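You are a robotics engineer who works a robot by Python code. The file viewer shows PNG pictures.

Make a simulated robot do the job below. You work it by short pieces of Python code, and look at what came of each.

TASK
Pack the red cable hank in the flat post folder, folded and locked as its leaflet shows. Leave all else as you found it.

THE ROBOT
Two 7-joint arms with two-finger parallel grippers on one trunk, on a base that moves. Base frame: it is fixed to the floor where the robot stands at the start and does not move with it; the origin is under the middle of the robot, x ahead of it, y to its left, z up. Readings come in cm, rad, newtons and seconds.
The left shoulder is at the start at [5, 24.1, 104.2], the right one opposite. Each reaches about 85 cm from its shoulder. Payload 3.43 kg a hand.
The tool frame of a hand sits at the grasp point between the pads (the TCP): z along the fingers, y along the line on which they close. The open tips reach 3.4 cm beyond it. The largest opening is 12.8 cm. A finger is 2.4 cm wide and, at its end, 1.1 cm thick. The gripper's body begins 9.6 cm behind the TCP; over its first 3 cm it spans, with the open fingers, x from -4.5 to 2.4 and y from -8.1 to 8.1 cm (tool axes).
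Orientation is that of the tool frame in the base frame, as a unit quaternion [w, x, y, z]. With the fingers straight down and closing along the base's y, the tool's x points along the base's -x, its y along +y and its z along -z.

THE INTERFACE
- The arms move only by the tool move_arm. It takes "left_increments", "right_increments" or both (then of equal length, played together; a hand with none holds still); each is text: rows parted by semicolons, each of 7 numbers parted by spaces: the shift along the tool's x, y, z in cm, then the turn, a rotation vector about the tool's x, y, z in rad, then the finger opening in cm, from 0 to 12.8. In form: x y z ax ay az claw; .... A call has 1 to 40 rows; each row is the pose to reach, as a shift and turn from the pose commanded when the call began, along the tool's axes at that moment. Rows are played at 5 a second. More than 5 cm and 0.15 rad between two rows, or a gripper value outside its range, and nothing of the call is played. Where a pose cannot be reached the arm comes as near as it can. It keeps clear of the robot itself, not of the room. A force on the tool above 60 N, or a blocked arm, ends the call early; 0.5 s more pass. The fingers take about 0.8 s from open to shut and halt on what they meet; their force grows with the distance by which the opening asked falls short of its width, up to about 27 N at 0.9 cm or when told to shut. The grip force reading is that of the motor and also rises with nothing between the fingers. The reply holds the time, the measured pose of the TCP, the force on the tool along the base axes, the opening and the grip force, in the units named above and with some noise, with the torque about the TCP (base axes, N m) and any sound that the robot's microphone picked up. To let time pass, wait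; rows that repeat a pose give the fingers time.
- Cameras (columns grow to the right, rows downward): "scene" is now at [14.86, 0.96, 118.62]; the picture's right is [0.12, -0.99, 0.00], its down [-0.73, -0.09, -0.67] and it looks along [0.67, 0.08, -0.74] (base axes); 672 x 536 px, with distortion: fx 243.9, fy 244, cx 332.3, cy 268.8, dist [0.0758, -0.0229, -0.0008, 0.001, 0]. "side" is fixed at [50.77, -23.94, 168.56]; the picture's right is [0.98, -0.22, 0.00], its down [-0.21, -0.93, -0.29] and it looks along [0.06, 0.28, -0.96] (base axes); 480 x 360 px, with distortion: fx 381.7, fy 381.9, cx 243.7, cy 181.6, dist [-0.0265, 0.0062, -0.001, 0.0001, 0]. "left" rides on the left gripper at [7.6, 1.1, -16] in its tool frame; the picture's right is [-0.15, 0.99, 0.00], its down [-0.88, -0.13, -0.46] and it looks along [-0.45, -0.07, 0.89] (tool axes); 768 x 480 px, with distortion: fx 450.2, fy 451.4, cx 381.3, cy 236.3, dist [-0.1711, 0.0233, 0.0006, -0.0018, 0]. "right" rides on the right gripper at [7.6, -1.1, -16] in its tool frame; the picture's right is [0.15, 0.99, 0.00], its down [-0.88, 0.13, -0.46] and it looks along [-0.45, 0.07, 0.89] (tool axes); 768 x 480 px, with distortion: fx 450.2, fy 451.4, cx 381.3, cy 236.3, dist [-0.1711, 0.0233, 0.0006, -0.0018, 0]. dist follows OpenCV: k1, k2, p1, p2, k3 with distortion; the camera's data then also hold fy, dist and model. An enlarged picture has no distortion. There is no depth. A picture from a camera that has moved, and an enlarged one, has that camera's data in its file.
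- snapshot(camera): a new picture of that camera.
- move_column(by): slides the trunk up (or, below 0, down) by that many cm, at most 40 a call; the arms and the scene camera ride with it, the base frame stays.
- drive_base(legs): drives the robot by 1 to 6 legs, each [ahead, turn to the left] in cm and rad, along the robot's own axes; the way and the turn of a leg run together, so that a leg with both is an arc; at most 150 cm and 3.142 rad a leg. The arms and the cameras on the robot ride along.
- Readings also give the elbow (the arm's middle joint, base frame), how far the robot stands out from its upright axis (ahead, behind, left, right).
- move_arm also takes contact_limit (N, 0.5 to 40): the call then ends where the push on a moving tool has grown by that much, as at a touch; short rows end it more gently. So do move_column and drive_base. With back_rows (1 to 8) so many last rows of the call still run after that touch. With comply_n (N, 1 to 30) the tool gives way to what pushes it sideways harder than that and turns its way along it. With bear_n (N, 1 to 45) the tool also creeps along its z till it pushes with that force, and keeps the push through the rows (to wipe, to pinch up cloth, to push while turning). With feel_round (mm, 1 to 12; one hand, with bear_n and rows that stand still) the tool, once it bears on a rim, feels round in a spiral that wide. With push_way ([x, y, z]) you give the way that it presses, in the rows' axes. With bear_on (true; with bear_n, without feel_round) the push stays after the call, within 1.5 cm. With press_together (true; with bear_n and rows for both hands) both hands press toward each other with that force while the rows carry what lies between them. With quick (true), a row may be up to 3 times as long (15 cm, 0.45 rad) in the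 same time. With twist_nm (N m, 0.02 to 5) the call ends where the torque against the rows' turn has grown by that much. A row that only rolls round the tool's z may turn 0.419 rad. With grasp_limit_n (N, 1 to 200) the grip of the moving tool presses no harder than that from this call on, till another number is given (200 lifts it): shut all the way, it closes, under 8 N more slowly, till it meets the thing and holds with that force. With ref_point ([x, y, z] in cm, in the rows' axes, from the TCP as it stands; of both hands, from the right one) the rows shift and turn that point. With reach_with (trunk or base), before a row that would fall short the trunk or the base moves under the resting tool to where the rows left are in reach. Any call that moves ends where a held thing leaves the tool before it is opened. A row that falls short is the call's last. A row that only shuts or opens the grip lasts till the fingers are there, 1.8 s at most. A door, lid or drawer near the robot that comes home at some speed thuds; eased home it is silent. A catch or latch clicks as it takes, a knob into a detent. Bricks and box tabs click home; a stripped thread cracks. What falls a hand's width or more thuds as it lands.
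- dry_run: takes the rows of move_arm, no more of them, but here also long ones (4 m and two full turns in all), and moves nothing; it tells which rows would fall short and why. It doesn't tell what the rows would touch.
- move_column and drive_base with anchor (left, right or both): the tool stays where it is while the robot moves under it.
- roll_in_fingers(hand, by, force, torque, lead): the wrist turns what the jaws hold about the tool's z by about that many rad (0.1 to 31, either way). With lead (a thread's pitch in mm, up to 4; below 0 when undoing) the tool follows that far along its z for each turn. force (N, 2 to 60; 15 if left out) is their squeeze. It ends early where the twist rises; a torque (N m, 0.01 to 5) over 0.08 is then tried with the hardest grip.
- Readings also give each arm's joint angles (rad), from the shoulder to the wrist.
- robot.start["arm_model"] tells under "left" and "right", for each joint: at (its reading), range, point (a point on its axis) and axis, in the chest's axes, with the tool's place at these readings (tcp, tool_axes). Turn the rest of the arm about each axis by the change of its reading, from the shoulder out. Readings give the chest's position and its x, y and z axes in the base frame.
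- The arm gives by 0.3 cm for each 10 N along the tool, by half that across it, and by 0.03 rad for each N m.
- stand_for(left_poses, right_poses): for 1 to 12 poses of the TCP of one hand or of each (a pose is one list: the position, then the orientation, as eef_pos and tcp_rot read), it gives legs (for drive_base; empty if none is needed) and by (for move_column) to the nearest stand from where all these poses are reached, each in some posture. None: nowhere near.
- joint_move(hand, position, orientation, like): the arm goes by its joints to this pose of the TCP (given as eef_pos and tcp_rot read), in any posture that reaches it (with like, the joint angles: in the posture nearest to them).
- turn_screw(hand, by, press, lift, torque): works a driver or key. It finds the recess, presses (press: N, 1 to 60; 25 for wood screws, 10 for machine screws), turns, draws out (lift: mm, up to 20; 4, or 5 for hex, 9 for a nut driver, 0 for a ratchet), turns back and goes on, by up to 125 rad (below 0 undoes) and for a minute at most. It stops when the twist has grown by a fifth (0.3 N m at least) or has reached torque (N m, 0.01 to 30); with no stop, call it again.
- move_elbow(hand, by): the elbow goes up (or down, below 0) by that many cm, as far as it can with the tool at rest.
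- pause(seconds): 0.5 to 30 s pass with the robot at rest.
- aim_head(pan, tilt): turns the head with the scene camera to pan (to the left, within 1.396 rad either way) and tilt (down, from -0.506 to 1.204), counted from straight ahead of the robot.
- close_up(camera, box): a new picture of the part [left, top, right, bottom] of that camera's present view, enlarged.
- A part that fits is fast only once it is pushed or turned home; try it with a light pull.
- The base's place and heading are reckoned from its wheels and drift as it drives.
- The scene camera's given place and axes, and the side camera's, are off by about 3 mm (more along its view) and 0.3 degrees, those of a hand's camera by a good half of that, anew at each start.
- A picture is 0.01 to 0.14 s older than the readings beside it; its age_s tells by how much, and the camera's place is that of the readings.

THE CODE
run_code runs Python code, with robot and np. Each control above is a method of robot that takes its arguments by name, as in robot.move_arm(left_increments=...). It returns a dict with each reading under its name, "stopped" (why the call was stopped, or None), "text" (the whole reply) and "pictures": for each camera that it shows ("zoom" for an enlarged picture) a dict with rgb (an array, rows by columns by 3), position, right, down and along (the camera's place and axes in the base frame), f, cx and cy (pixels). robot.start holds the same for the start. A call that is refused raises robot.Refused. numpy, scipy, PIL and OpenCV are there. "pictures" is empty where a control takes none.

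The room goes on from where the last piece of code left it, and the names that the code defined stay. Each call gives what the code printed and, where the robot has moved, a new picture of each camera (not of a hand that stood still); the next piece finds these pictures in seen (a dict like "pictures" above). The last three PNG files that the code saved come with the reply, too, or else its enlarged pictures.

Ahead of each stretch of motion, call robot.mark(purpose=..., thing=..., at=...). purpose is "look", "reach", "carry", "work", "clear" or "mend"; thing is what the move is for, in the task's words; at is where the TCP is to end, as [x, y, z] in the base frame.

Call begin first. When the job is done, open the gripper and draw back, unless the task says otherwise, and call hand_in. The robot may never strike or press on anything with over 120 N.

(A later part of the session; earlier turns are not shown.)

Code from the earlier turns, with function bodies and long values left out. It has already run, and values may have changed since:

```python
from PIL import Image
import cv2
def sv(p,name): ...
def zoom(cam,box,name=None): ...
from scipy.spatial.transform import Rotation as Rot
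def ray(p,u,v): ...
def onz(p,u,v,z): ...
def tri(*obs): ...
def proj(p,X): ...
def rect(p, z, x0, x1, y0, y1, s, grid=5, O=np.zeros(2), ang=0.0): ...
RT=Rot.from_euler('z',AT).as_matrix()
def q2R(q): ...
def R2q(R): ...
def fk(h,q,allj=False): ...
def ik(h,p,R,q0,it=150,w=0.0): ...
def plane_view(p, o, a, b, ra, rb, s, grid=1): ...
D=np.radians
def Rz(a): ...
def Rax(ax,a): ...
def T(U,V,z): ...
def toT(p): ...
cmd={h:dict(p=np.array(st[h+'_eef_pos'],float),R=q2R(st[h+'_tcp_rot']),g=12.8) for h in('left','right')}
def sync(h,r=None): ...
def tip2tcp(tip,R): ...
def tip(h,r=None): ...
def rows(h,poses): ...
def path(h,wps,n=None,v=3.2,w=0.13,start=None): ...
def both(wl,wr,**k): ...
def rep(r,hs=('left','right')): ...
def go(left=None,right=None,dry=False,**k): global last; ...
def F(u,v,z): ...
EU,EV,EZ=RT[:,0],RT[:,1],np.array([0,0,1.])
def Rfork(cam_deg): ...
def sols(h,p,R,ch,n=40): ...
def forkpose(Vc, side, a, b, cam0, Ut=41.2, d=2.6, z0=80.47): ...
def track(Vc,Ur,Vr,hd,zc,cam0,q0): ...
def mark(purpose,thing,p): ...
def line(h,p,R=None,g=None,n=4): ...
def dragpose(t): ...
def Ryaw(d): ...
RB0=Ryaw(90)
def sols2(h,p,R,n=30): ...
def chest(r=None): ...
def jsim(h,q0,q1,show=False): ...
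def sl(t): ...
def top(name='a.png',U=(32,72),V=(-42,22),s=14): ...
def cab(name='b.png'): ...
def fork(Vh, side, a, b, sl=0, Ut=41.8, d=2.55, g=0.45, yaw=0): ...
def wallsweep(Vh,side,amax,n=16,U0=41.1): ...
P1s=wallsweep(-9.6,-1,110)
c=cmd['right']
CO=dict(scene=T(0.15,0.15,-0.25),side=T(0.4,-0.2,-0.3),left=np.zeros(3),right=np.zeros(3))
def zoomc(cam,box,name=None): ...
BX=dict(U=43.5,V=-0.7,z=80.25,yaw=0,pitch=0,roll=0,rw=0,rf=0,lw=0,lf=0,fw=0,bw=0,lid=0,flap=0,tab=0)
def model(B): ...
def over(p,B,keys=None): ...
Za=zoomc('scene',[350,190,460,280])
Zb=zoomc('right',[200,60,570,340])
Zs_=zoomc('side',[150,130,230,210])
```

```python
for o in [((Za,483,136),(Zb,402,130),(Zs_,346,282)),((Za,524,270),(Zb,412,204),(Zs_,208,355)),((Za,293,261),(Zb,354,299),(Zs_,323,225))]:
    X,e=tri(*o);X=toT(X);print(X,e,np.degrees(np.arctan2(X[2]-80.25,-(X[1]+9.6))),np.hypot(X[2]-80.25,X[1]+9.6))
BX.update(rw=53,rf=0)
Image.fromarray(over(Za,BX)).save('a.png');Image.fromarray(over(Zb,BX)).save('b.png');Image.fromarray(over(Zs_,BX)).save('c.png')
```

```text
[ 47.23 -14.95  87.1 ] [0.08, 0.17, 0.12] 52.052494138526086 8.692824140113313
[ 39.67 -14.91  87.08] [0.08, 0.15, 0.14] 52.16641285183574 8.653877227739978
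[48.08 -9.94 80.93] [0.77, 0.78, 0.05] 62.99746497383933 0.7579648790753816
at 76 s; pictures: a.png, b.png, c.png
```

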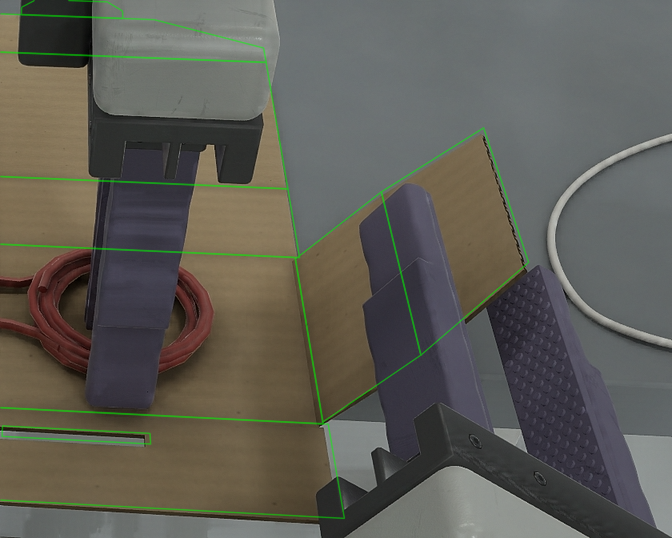

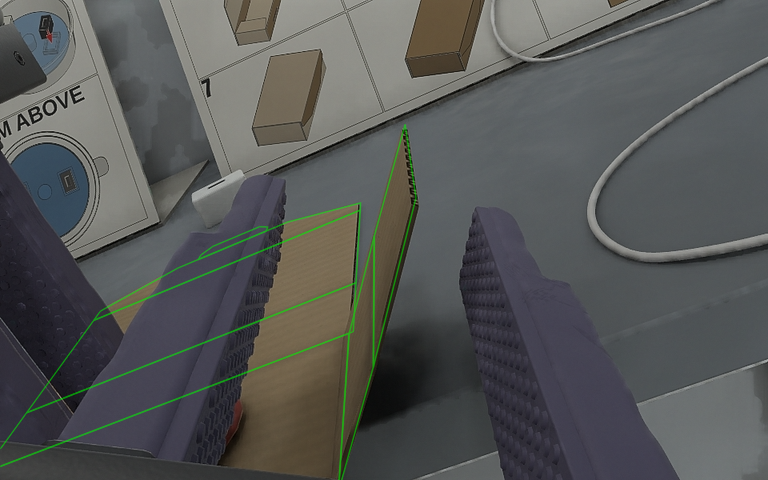

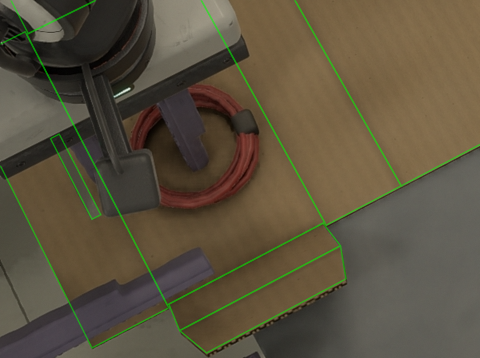

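```python
r=robot.pause(seconds=4);last=r;rep(r);print(r['text'])
Za2=zoomc('scene',[350,190,460,280]);Image.fromarray(np.clip(128+2*(Za2['rgb'].astype(int)-Za['rgb']),0,255).astype(np.uint8)).save('a.png')
```

```text
t 80.2 stopped: None
  left tipT [41.52 -2.09 80.17] err [-0.03  0.01 -0.08] rerr [-0.09 -0.07  0.02] F [ 0.38 -0.84  5.5 ] M [0.03 0.05 0.04] g 3.03 0.6 
    q [ 1.7  -0.06 -1.72  0.84 -1.37  1.54 -0.64] elbT [ 21.94  20.91 107.51]
  right tipT [ 41.81 -13.34  86.03] err [ 0.01 -0.08 -0.04] rerr [-0.25  0.01 -0.09] F [0.5  0.27 0.  ] M [ 0.02 -0.03  0.02] g 5.05 0.1 
    q [ 1.27  0.69 -1.94  2.16 -0.53 -1.54 -0.71] elbT [ 12.27 -41.64  95.93]
time_s: 80.2
left_eef_pos: [40.42, 9.72, 83.57]
left_tcp_rot: [0.0, 0.801, -0.599, 0.001]
left_contact_force: [0.6, -0.7, 5.5]
left_mean force: [-0.46, 0.32, 5.78]
left_still pressing with: 5
left_wrist_torque: [0.01, 0.06, 0.04]
left_gripper_width: 3.03
left_finger_force: 0.6
left_joint angles: [1.696, -0.061, -1.721, 0.838, -1.374, 1.538, -0.635]
left_elbow: [15.14, 26.25, 107.51]
right_eef_pos: [40.61, -1.95, 86.03]
right_tcp_rot: [-0.288, 0.701, -0.095, 0.646]
right_contact_force: [0.4, 0.4, 0.0]
right_mean force: [-0.05, -0.04, -0.03]
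right_wrist_torque: [0.03, -0.02, 0.02]
right_gripper_width: 5.05
right_finger_force: 0.1
right_joint angles: [1.272, 0.695, -1.936, 2.159, -0.531, -1.543, -0.707]
right_elbow: [23.53, -36.48, 95.93]
trunk travel left (down, up): [-21.3, 18.9]
robot x, y, heading: [-14.41, -1.62, 0.236]
stands out: [62.7, 28.0, 29.5, 49.2]
chest position: [-14.47, -1.74, 104.14]
chest axes: [[0.9722, 0.234, 0.0006], [-0.234, 0.9722, 0.0], [-0.0006, -0.0001, 1.0]]
head pan, tilt: [0.12, 0.831]
at 80 s; pictures: scene, side, a.png
```

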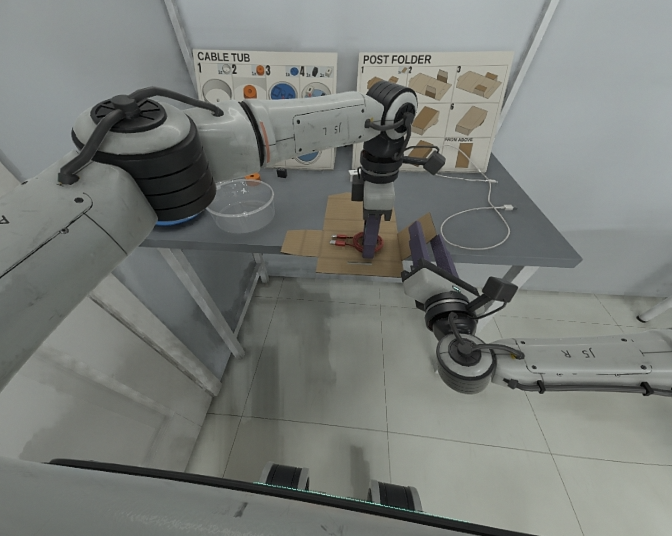

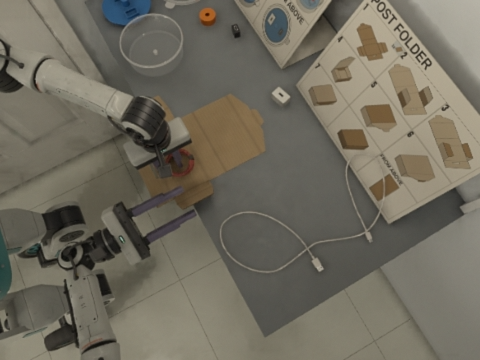

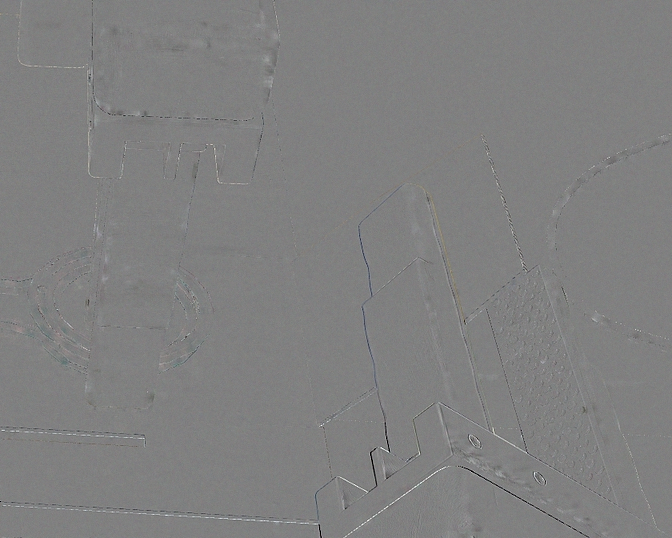

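```python
def holdL(V0,V1,U=41.55):
    sync('left');cmd['left']['g']=3.0
    P=[(tip2tcp(T(U,V0+(V1-V0)*t,z),RB0),RB0,3.0) for t,z in[(0,80.55),(0.2,80.6),(0.55,80.6),(0.9,80.6),(1,80.5),(1,80.25)]]
    mark('work','hold the post folder down',P[-1][0]);go(left=P);return go(left=[P[-1]]*3,bear_n=5,bear_on=True)
def ease(n):
    vel=np.minimum(np.minimum(np.arange(1,n+1),np.arange(n,0,-1))/2,1);return np.cumsum(vel)/vel.sum()
PW=[fork(-9.6,-1,a,a,sl=5*t,Ut=41.8-0.4*t,g=max(0.45,5-4.55*t/0.25)) for t in ease(15) for a in[58+100*t]]
def flapsweep(Vh,side,a0=158,a1=70,b1=213,n=13):
    return [fork(Vh,side,a0+(a1-a0)*min(1,t*1.1),a0+(b1-a0)*t**1.6,sl=5,Ut=41.4+0.4*min(1,2*t),d=2.55+0.65*t) for t in ease(n)]
PF=flapsweep(-9.6,-1)
holdL(-2.1,0.15)
rr=go(right=PW+PF,dry=True)
if 'every row' in rr['text']:
    mark('work','fold up the right side wall of the post folder',PW[-1][0])
    r=go(right=PW+[PW[-1]]*6);print(toT(r['right_mean force']))
    Za=zoomc('scene',[330,190,440,280]);Zb=zoomc('left',[150,0,600,330]);Zs_=zoomc('side',[140,120,230,210])
    BX.update(rw=158,rf=0)
    Image.fromarray(over(Za,BX)).save('a.png');Image.fromarray(over(Zb,BX)).save('b.png')
```

```text
t 81.5 stopped: None
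  left tipT [41.59  0.13 80.29] err [ 0.04 -0.02  0.04] rerr [-0.09 -0.07 -0.14] F [ 0.71 -0.42  4.  ] M [ 0.02  0.   -0.04] g 3.03 0.2 
    q [ 1.7   0.02 -1.72  0.94 -1.38  1.53 -0.62] elbT [ 22.32  23.53 107.93]
  right tipT [ 41.83 -13.36  86.03] err [ 0.03 -0.1  -0.04] rerr [-0.25  0.01 -0.09] F [-0.52  0.36  0.7 ] M [-0.03 -0.01  0.04] g 5.05 0.0 
    q [ 1.27  0.69 -1.94  2.16 -0.53 -1.54 -0.71] elbT [ 12.27 -41.64  95.93]
  | left joints allow a turn about the tool's z of: [2.269, -3.665]
t 82.3 stopped: None
  left tipT [41.59  0.13 80.29] err [ 0.04 -0.02  0.04] rerr [-0.09 -0.07 -0.14] F [-0.6   0.07  6.7 ] M [-0.    0.02 -0.03] g 3.03 0.0 
    q [ 1.7   0.02 -1.72  0.94 -1.38  1.53 -0.62] elbT [ 22.61  23.85 107.73]
  right tipT [ 41.81 -13.34  86.03] err [ 0.01 -0.08 -0.04] rerr [-0.25  0.01 -0.09] F [0.22 0.04 0.1 ] M [-0.    0.03  0.02] g 5.05 0.1 
    q [ 1.27  0.69 -1.94  2.16 -0.53 -1.54 -0.71] elbT [ 12.24 -41.47  96.16]
  | left joints allow a turn about the tool's z of: [2.269, -3.665]
every row is in reach
t 87.2 stopped: None
  left tipT [41.62  0.14 80.29] err [ 0.05 -0.    0.04] rerr [-0.11 -0.23  0.02] F [-0.45  0.24  4.1 ] M [-0.03 -0.01 -0.01] g 3.02 0.0 
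    q [ 1.7   0.02 -1.72  0.94 -1.38  1.53 -0.62] elbT [ 22.26  23.21 107.87]
  right tipT [41.3  -3.11 83.11] err [-0.1   0.09  0.29] rerr [-0.08 -0.34 -0.06] F [-1.88 -1.43  5.5 ] M [-0.02 -0.13 -0.03] g 0.33 0.2 
    q [ 1.4   0.23 -2.14  1.94 -0.31 -1.79 -2.35] elbT [ 19.14 -29.23  97.59]
  | right joints allow a turn about the tool's z of: [6.283, -1.222]
[-1.06 -1.66  6.62]
at 87 s; pictures: scene, right, left, side, a.png, b.png
```

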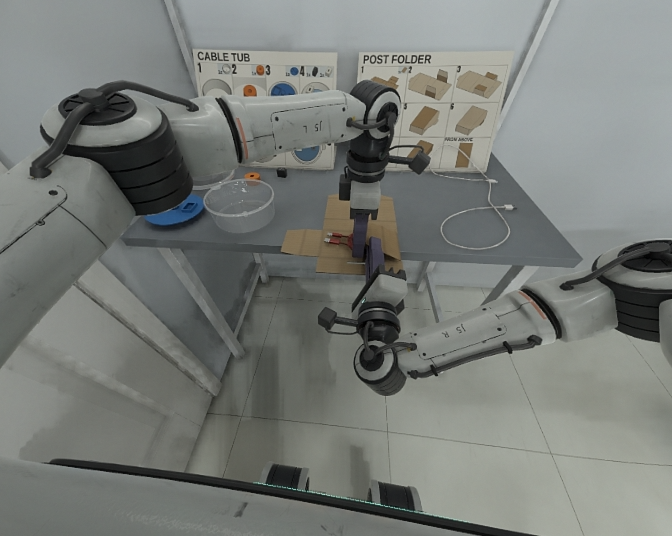

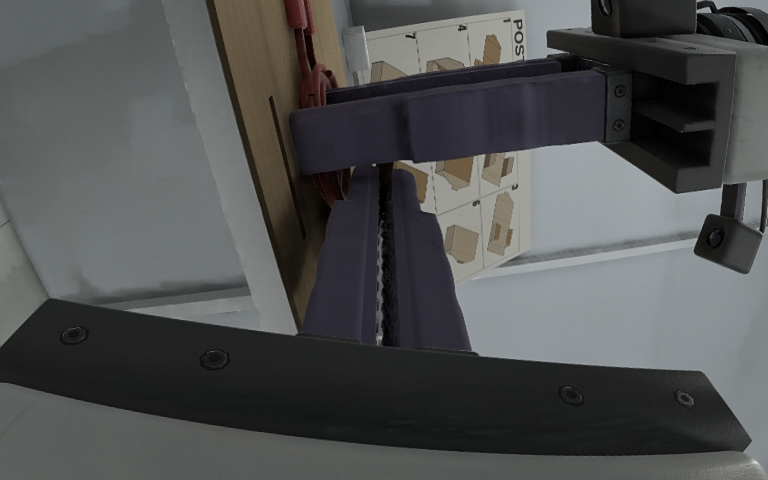

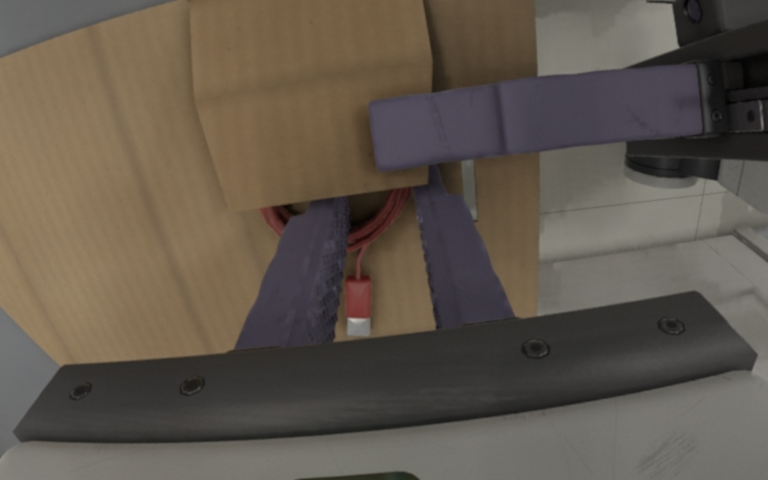

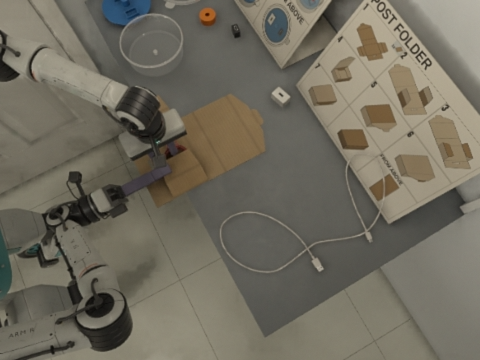

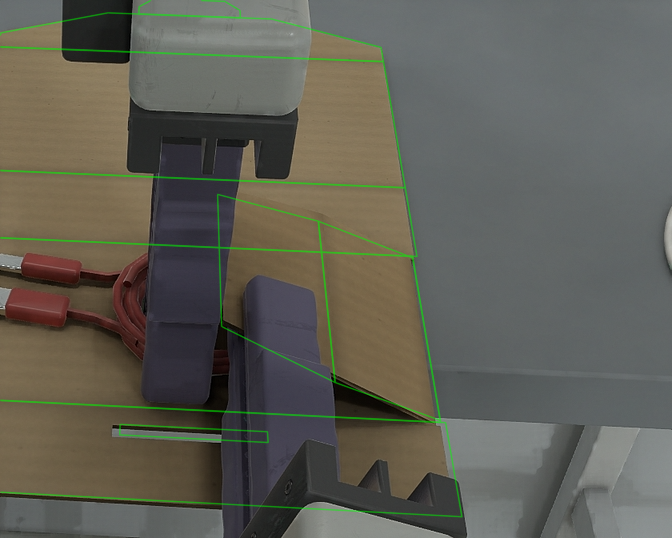

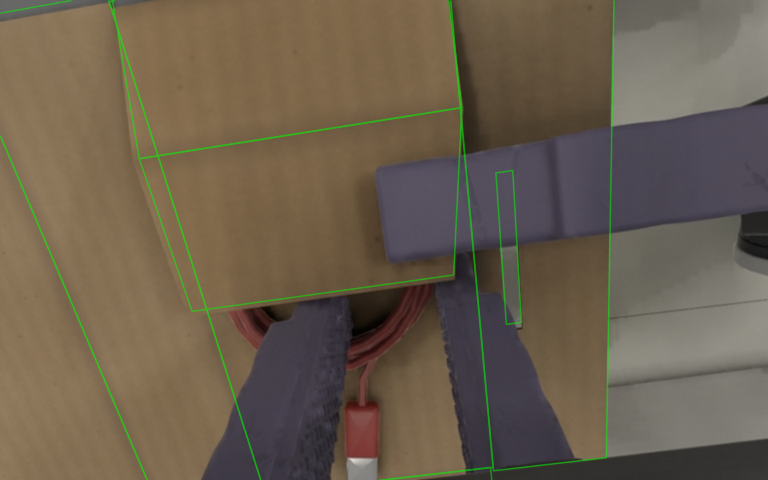

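```python
PF=[fork(-9.6,-1,153,153,sl=5,Ut=41.4)]+flapsweep(-9.6,-1,a0=153)
mark('work','fold in the right side flap of the post folder',PF[-1][0])
r=go(right=PF+[PF[-1]]*5);print(toT(r['right_mean force']))
Za=zoomc('scene',[340,195,450,285]);Zb=zoomc('right',[200,40,570,320])
BX.update(rw=70,rf=143)
Image.fromarray(over(Za,BX)).save('a.png');Image.fromarray(over(Zb,BX)).save('b.png')
```

```text
t 91.1 stopped: None
  left tipT [41.74  0.15 80.07] err [ 0.17  0.02 -0.18] rerr [-0.21 -0.3   0.02] F [ 2.01 -0.59  4.5 ] M [-0.   -0.04  0.03] g 2.99 0.0 
    q [ 1.71  0.02 -1.72  0.94 -1.38  1.53 -0.62] elbT [ 22.26  23.21 107.87]
  right tipT [41.74 -8.27 82.92] err [-0.06  0.12  0.33] rerr [ 0.03 -0.53  0.25] F [-0.33  1.35  3.7 ] M [-0.02 -0.1   0.07] g 0.4 0.0 
    q [ 1.64  0.19 -2.46  2.02 -0.15 -1.81 -2.98] elbT [ 19.77 -28.15 104.7 ]
  | right joints allow a turn about the tool's z of: [6.283, -0.175]
[-0.84  2.01  3.2 ]
at 91 s; pictures: scene, right, side, a.png, b.png
```

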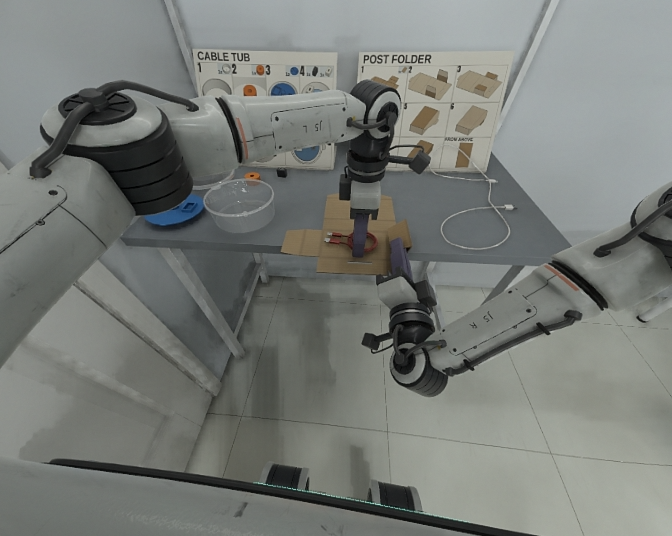

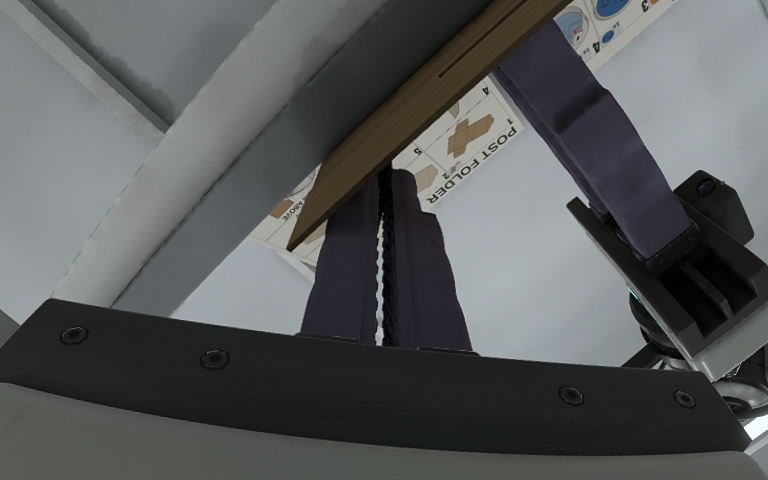

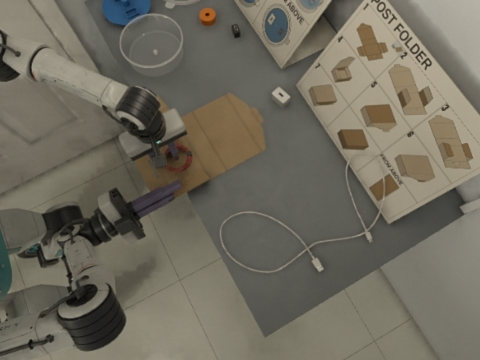

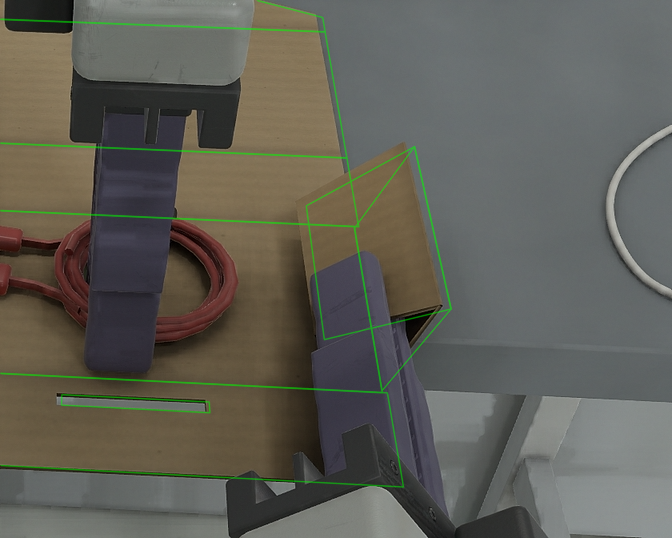

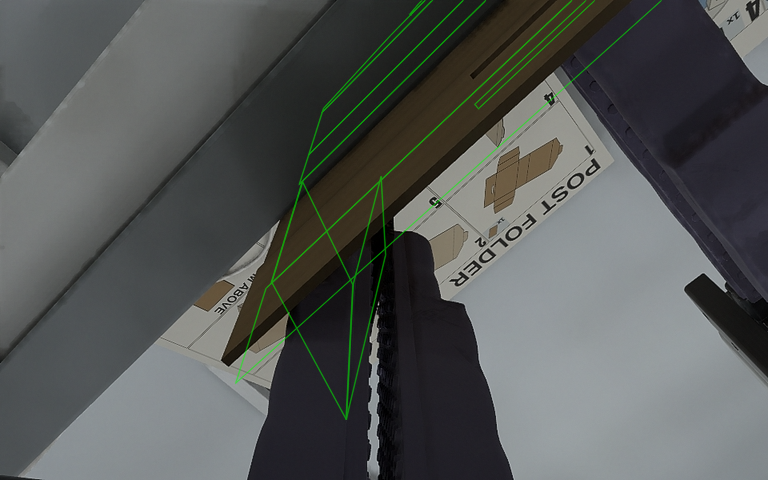

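```python
P=[fork(-9.55,-1,72+13*t,211-46*t,sl=5*(1-t),d=3.2-0.3*t,g=0.45+0.9*t) for t in ease(7)]
P+=[fork(-9.55,-1,85,165,d=2.9,g=1.4,Ut=u) for u in(41,39.5,38,37)]
mark('clear','right side flap of the post folder',P[-1][0])
r=go(right=P)
Za=zoomc('scene',[340,195,450,285]);Zb=zoomc('left',[100,0,600,310]);Zs_=zoomc('side',[150,130,230,210])
BX.update(rw=85,rf=77,V=-0.62)
for z_,n in((Za,'a'),(Zb,'b'),(Zs_,'c')):Image.fromarray(over(z_,BX)).save(n+'.png')
```

```text
t 93.9 stopped: None
  left tipT [41.73  0.15 80.07] err [ 0.16  0.02 -0.18] rerr [-0.28 -0.21  0.02] F [ 1.12 -0.43  5.  ] M [ 0.05 -0.01 -0.02] g 3.01 0.0 
    q [ 1.7   0.02 -1.72  0.94 -1.38  1.53 -0.62] elbT [ 22.45  23.32 107.81]
  right tipT [36.9  -7.06 85.37] err [-0.1   0.07  0.08] rerr [-0.11  0.18 -0.02] F [ 0.19 -0.06  0.1 ] M [0.02 0.01 0.  ] g 1.31 0.2 
    q [ 1.39  0.39 -2.13  2.19 -0.41 -1.89 -2.48] elbT [ 17.84 -33.6   97.59]
  | right joints allow a turn about the tool's z of: [6.283, -1.047]
at 94 s; pictures: scene, right, side, a.png, b.png, c.png
```

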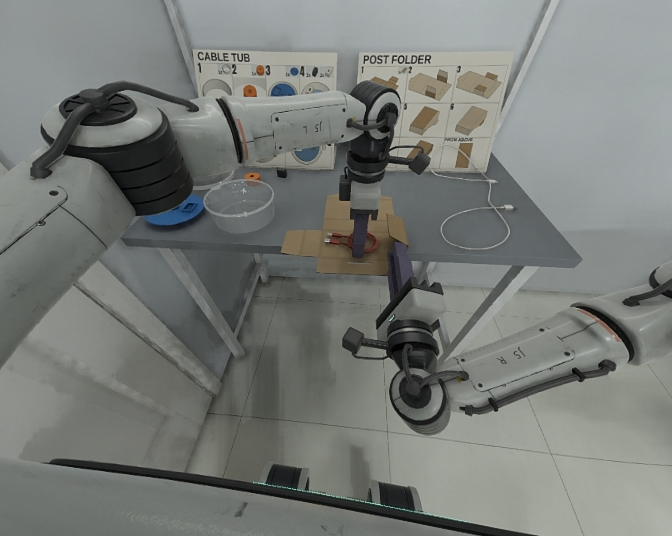

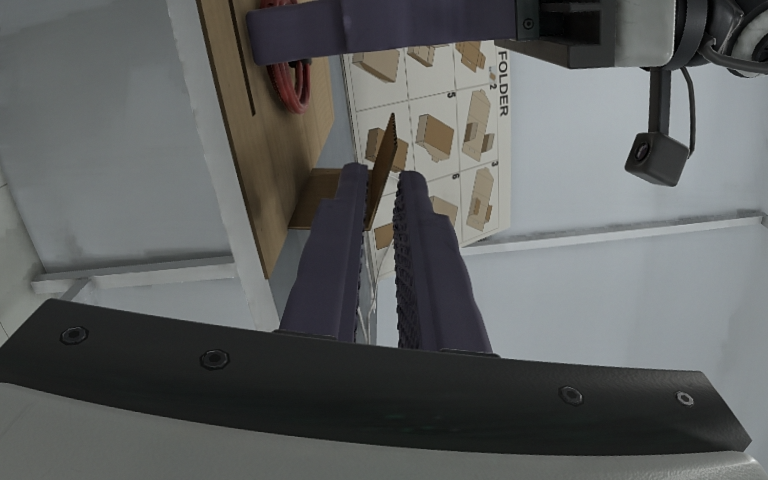

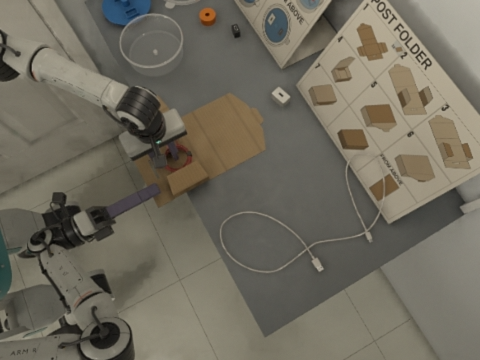

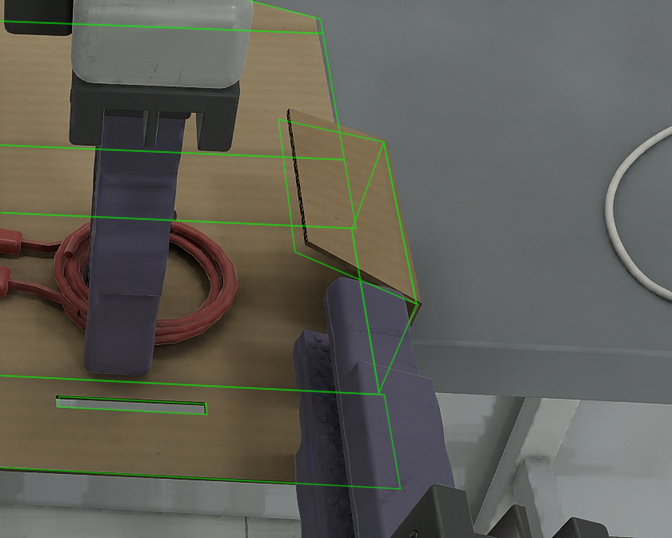

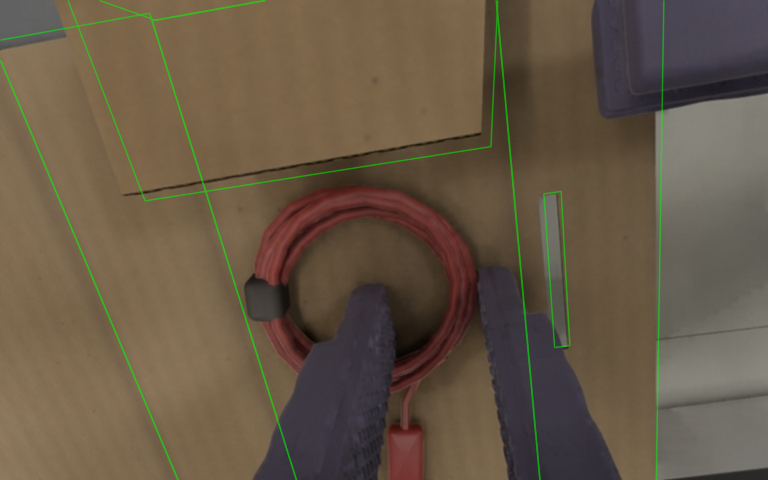

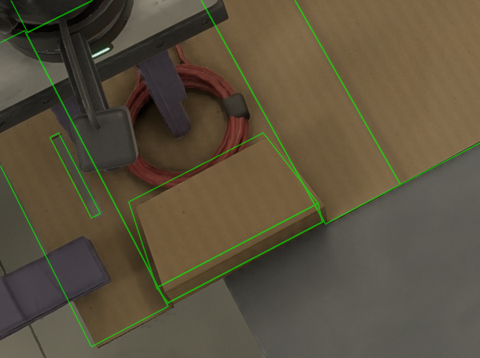

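```python
holdL(0.15,-3.1)
R180=Rfork(180)
P=path('right',[(tip2tcp(T(36.5,2,85),R180),Rfork(172),1.6),(tip2tcp(T(36.6,11,83.6),R180),R180,2.0),(tip2tcp(T(37.8,15.2,80.4),R180),R180,2.0)])
PWl=[fork(8.3,1,a,a,sl=5*min(1,a/60),Ut=41.25+0.5*np.sin(np.pi*t)**2,g=0.45) for t in ease(22) for a in[157*t]]
rr=go(right=P+[fork(8.3,1,0,0,Ut=41.25)]+PWl[1::2]+flapsweep(8.3,1,157,71,211)[::2],dry=True)
if 'every row' in rr['text']:
    mark('reach','left side flap of the post folder',fork(8.3,1,0,0,Ut=41.25)[0])
    r=go(right=P)
    BX.update(rw=84,rf=73)
    Za=zoomc('scene',[265,180,425,300]);Zb=zoomc('left',[100,0,600,380])
    for z_,n in((Za,'a'),(Zb,'b')):Image.fromarray(over(z_,BX)).save(n+'.png')
```

```text
t 95.5 stopped: None
  left tipT [41.37 -3.15 80.2 ] err [-0.17 -0.06 -0.05] rerr [ 0.28  0.21 -0.05] F [-0.13  0.98  3.9 ] M [-0.01 -0.03  0.01] g 3.03 0.0 
    q [ 1.69 -0.1  -1.72  0.78 -1.37  1.55 -0.65] elbT [ 22.15  19.56 107.3 ]
  right tipT [36.91 -7.04 85.35] err [-0.09  0.09  0.06] rerr [-0.18  0.14 -0.09] F [ 0.55 -0.27  0.1 ] M [-0.02 -0.    0.  ] g 1.31 0.0 
    q [ 1.39  0.39 -2.14  2.19 -0.41 -1.89 -2.48] elbT [ 17.84 -33.6   97.59]
  | left joints allow a turn about the tool's z of: [2.269, -3.665]
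t 96.2 stopped: None
  left tipT [41.37 -3.16 80.19] err [-0.17 -0.07 -0.06] rerr [ 0.28  0.21 -0.05] F [-0.49  0.46  7.2 ] M [ 0.05 -0.04  0.  ] g 3.03 0.0 
    q [ 1.69 -0.1  -1.72  0.78 -1.37  1.55 -0.64] elbT [ 22.15  19.56 107.3 ]
  right tipT [36.98 -7.04 85.41] err [-0.02  0.09  0.12] rerr [-0.18  0.14 -0.09] F [ 0.36  0.52 -0.2 ] M [ 0.01 -0.   -0.02] g 1.31 0.1 
    q [ 1.38  0.39 -2.14  2.19 -0.41 -1.89 -2.47] elbT [ 17.84 -33.6   97.59]
  | left joints allow a turn about the tool's z of: [2.269, -3.665]
right hand would fall short: row 28, 29 (row 28: the arm would meet the robot's body; short by 0.5 cm and 1.92 rad; another posture of the arm reaches the last pose; with reach_with the robot looks for a place from which the rows are in reach)
at 96 s; pictures: scene, left, side
```

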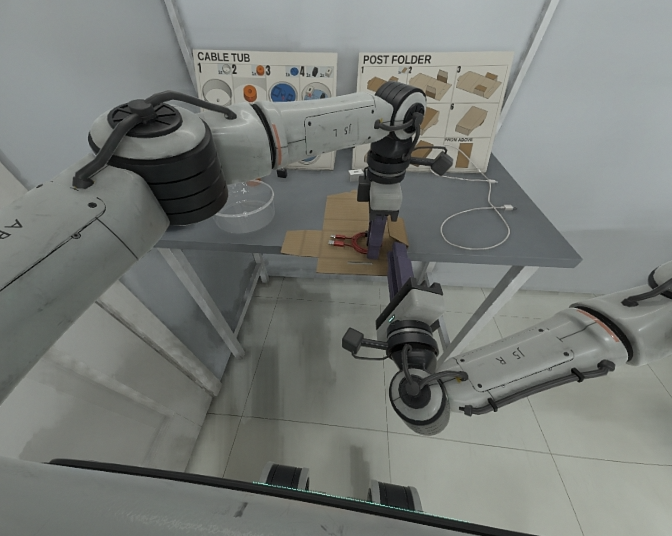

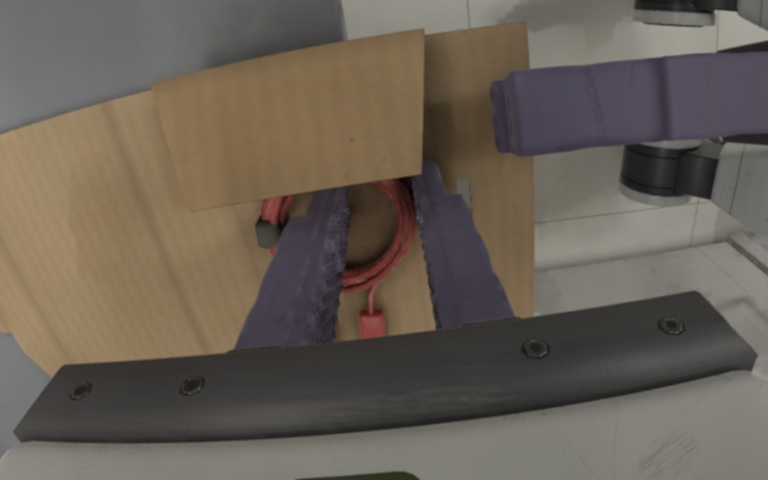

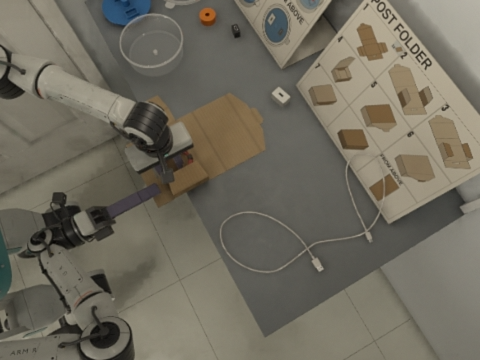

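```python
def rows(h,poses):
    c=cmd[h];out=[];prev=np.zeros(3)
    for p,R,g in poses:
        d=c['R'].T@(p-c['p']);a=Rot.from_matrix(c['R'].T@R).as_rotvec();n=np.linalg.norm(a)
        if n>1e-6:
            alt=a-2*np.pi*a/n
            if np.linalg.norm(alt-prev)<np.linalg.norm(a-prev): a=alt
        prev=a;out.append(' '.join('%.4f'%x for x in (*d,*a,min(12.8,max(0,g)))))
    return '; '.join(out)
rr=go(right=P+[fork(8.3,1,0,0,Ut=41.25)]+PWl[1::2]+flapsweep(8.3,1,157,71,211)[::2],dry=True)
if 'every row' in rr['text']:
    mark('reach','left side flap of the post folder',fork(8.3,1,0,0,Ut=41.25)[0])
    r=go(right=P)
    BX.update(rw=84,rf=73)
    Za=zoomc('scene',[265,180,425,300]);Zb=zoomc('left',[100,0,600,380])
    for z_,n in((Za,'a'),(Zb,'b')):Image.fromarray(over(z_,BX)).save(n+'.png')
```

```text
every row is in reach
t 99.2 stopped: None
  left tipT [41.37 -3.17 80.19] err [-0.17 -0.08 -0.06] rerr [ 0.28  0.21 -0.05] F [0.17 0.58 3.8 ] M [-0.01 -0.06  0.01] g 2.98 0.1 
    q [ 1.69 -0.1  -1.72  0.78 -1.37  1.55 -0.64] elbT [ 21.97  19.4  107.39]
  right tipT [37.87 15.28 80.3 ] err [ 0.07  0.08 -0.1 ] rerr [ 0.06  0.05 -0.01] F [-0.27  0.5  -0.1 ] M [ 0.   -0.02  0.02] g 2.02 0.0 
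    q [ 0.98 -0.24 -1.86  1.41 -0.52 -1.74 -2.94] elbT [ 14.   -14.15  87.23]
  | right joints allow a turn about the tool's z of: [3.142, 0.0]
at 99 s; pictures: scene, right, side, a.png, b.png
```

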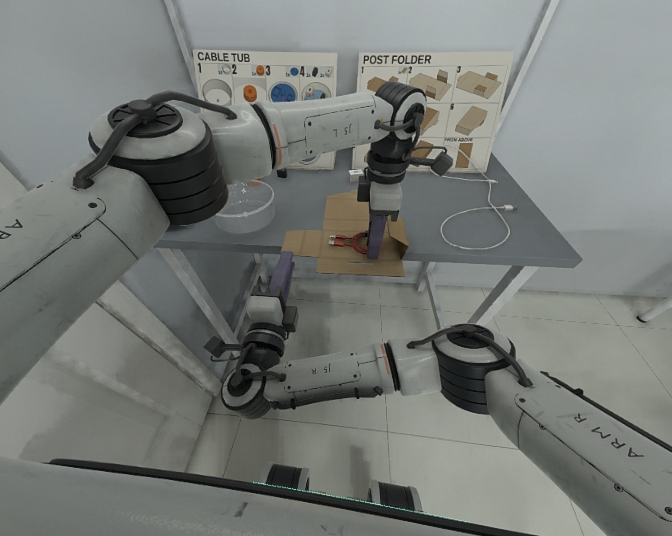

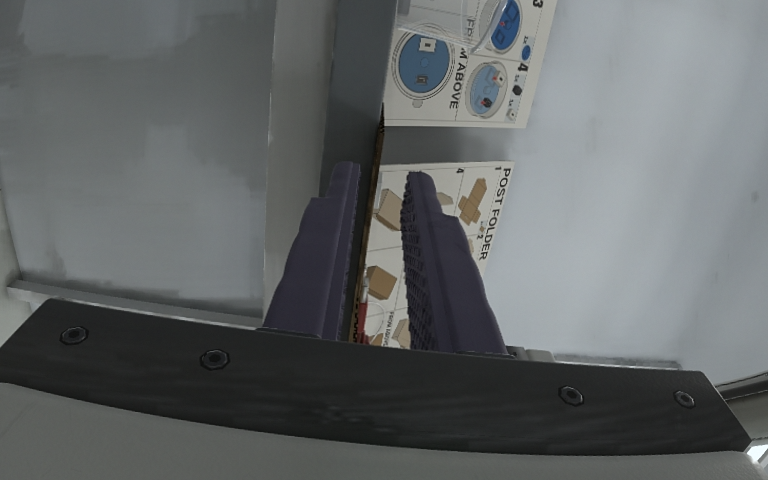

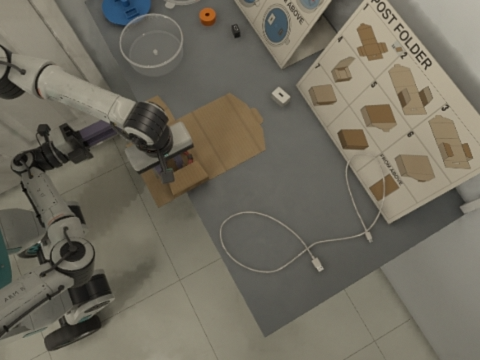

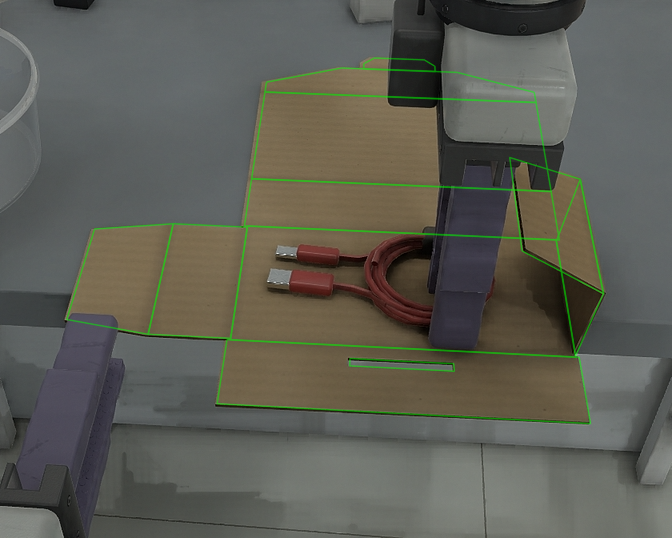

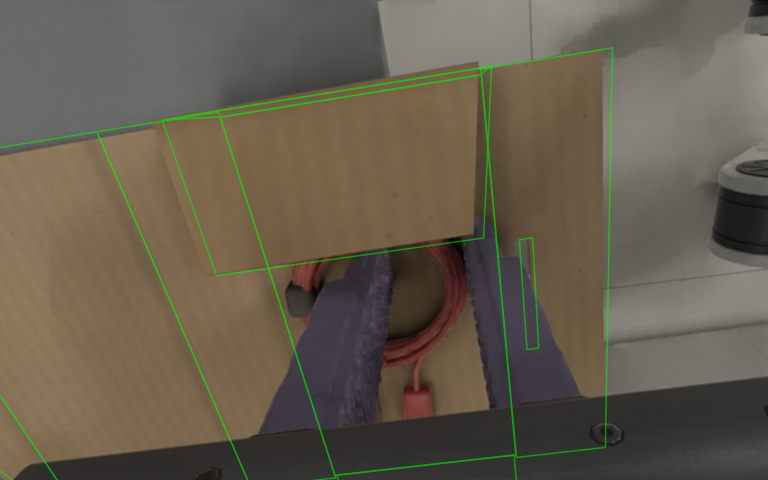

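```python
P=[fork(8.3,1,0.5,0.5,Ut=u,g=g) for u,g in[(38.8,2),(40.2,2),(41.2,1.4),(41.25,0.45),(41.25,0.45)]]
mark('work','fold up the left side wall of the post folder',PWl[-1][0])
r=go(right=P+PWl+[PWl[-1]]*5);print(toT(r['right_mean force']))
BX.update(lw=157,lf=0)
Za=zoomc('scene',[280,190,400,286]);Image.fromarray(over(Za,BX)).save('a.png')
```

```text
t 106.3 stopped: None
  left tipT [41.39 -3.18 80.19] err [-0.16 -0.1  -0.06] rerr [0.25 0.05 0.02] F [1.32 0.24 5.8 ] M [-0.05 -0.1   0.  ] g 2.99 0.0 
    q [ 1.69 -0.1  -1.72  0.79 -1.38  1.55 -0.64] elbT [ 21.9   19.78 107.48]
  right tipT [41.17  1.87 82.96] err [-0.08 -0.09  0.02] rerr [-0.01 -0.35  0.13] F [ 0.51  0.68 -0.7 ] M [-0.01 -0.02  0.03] g 0.62 0.4 
    q [ 0.48  0.16 -1.22  1.83 -0.97 -1.27 -0.57] elbT [  4.22 -25.73  76.99]
  | right joints allow a turn about the tool's z of: [1.745, -3.665]
[-0.04  0.29  0.53]
at 106 s; pictures: scene, right, side, a.png
```

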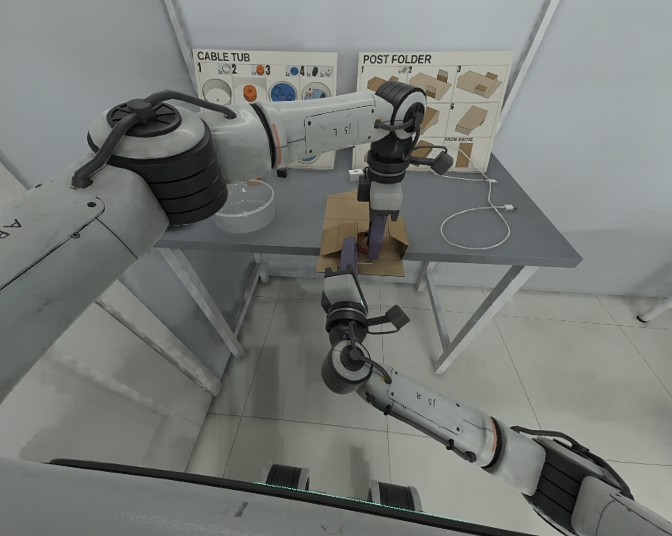

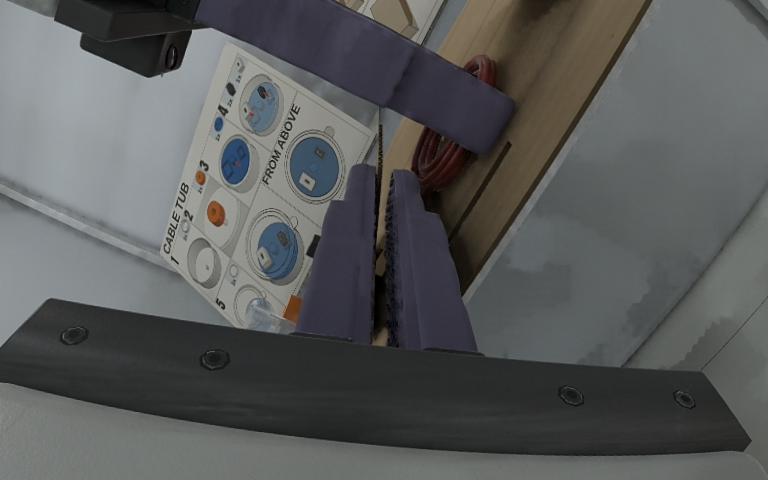

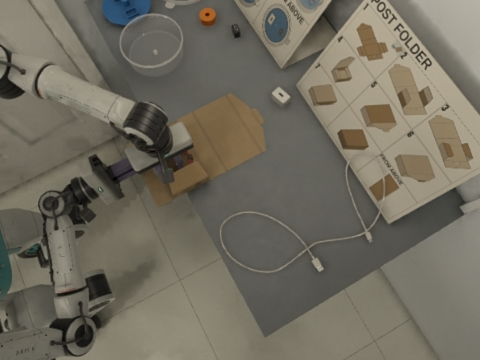

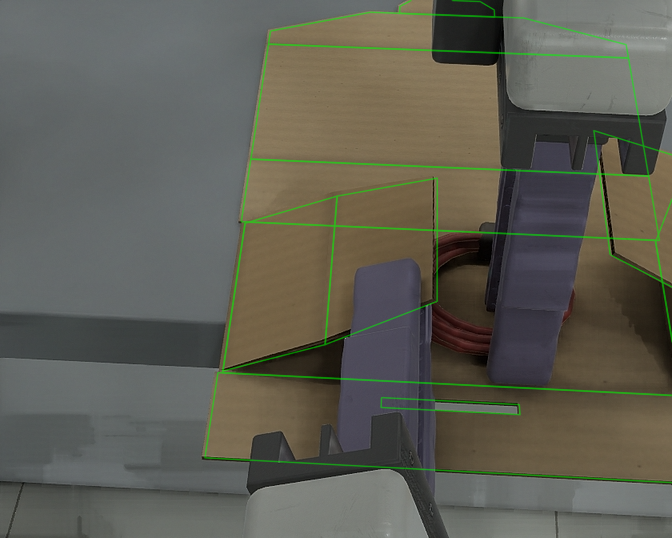

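```python
PF=[fork(8.3,1,160,160,sl=3,Ut=41.25),fork(8.3,1,160,160,sl=3,Ut=41.25),fork(8.3,1,153,153,sl=5,Ut=41.3)]
PF+=[fork(8.3,1,153+(73-153)*min(1,t*1.1),153+(211-153)*t**1.6,sl=5+5*t,Ut=41.3+0.5*min(1,2*t),d=2.55+0.65*t) for t in ease(13)]
mark('work','fold in the left side flap of the post folder',PF[-1][0])
r=go(right=PF+[PF[-1]]*3);print(toT(r['right_mean force']))
P=[fork(8.3,1,73+11*t,211-51*t,sl=10*(1-t),d=3.2-0.3*t,g=0.45+0.9*t) for t in ease(9)]
P+=[fork(8.3,1,84,160,d=2.9,g=1.4,Ut=u) for u in(41,39.5,38,37)]
mark('clear','left side flap of the post folder',P[-1][0])
r=go(right=P)
Za=zoomc('scene',[295,185,425,289]);Zb=zoomc('right',[150,0,620,340])
BX.update(lw=84,lf=73,V=-0.58)
for z_,n in((Za,'a'),(Zb,'b')):Image.fromarray(over(z_,BX)).save(n+'.png')
```

```text
t 110.2 stopped: None
  left tipT [41.4  -3.11 80.19] err [-0.14 -0.05 -0.06] rerr [0.6  0.16 0.02] F [0.18 0.26 4.7 ] M [ 0.03 -0.05 -0.02] g 2.99 0.1 
    q [ 1.69 -0.1  -1.72  0.78 -1.38  1.55 -0.64] elbT [ 21.87  19.45 107.48]
  right tipT [41.69  6.76 82.7 ] err [-0.11 -0.05 -0.05] rerr [-0.27 -0.37 -0.22] F [ 0.59 -0.49  0.  ] M [-0.   -0.04  0.  ] g 0.49 0.4 
    q [ 0.34 -0.06 -1.08  1.67 -1.14 -1.12  0.38] elbT [  0.87 -19.09  75.53]
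  | right joints allow a turn about the tool's z of: [0.524, -4.538]
[ 0.79 -0.37  0.54]
t 113.3 stopped: None
  left tipT [41.39 -3.14 80.19] err [-0.16 -0.06 -0.06] rerr [0.34 0.11 0.02] F [1.43 0.62 5.  ] M [-0.05 -0.06  0.01] g 2.99 0.0 
    q [ 1.69 -0.1  -1.72  0.79 -1.38  1.55 -0.64] elbT [ 22.01  19.69 107.33]
  right tipT [36.82  5.98 85.54] err [-0.18 -0.05 -0.01] rerr [ 0.27 -0.12  0.01] F [-0.3  -0.33 -0.4 ] M [ 0.    0.01 -0.01] g 1.22 0.1 
    q [ 0.45  0.04 -1.28  1.88 -1.03 -1.39 -0.72] elbT [  3.31 -22.27  76.36]
  | right joints allow a turn about the tool's z of: [1.222, -3.491]
at 113 s; pictures: scene, right, side, a.png, b.png
```

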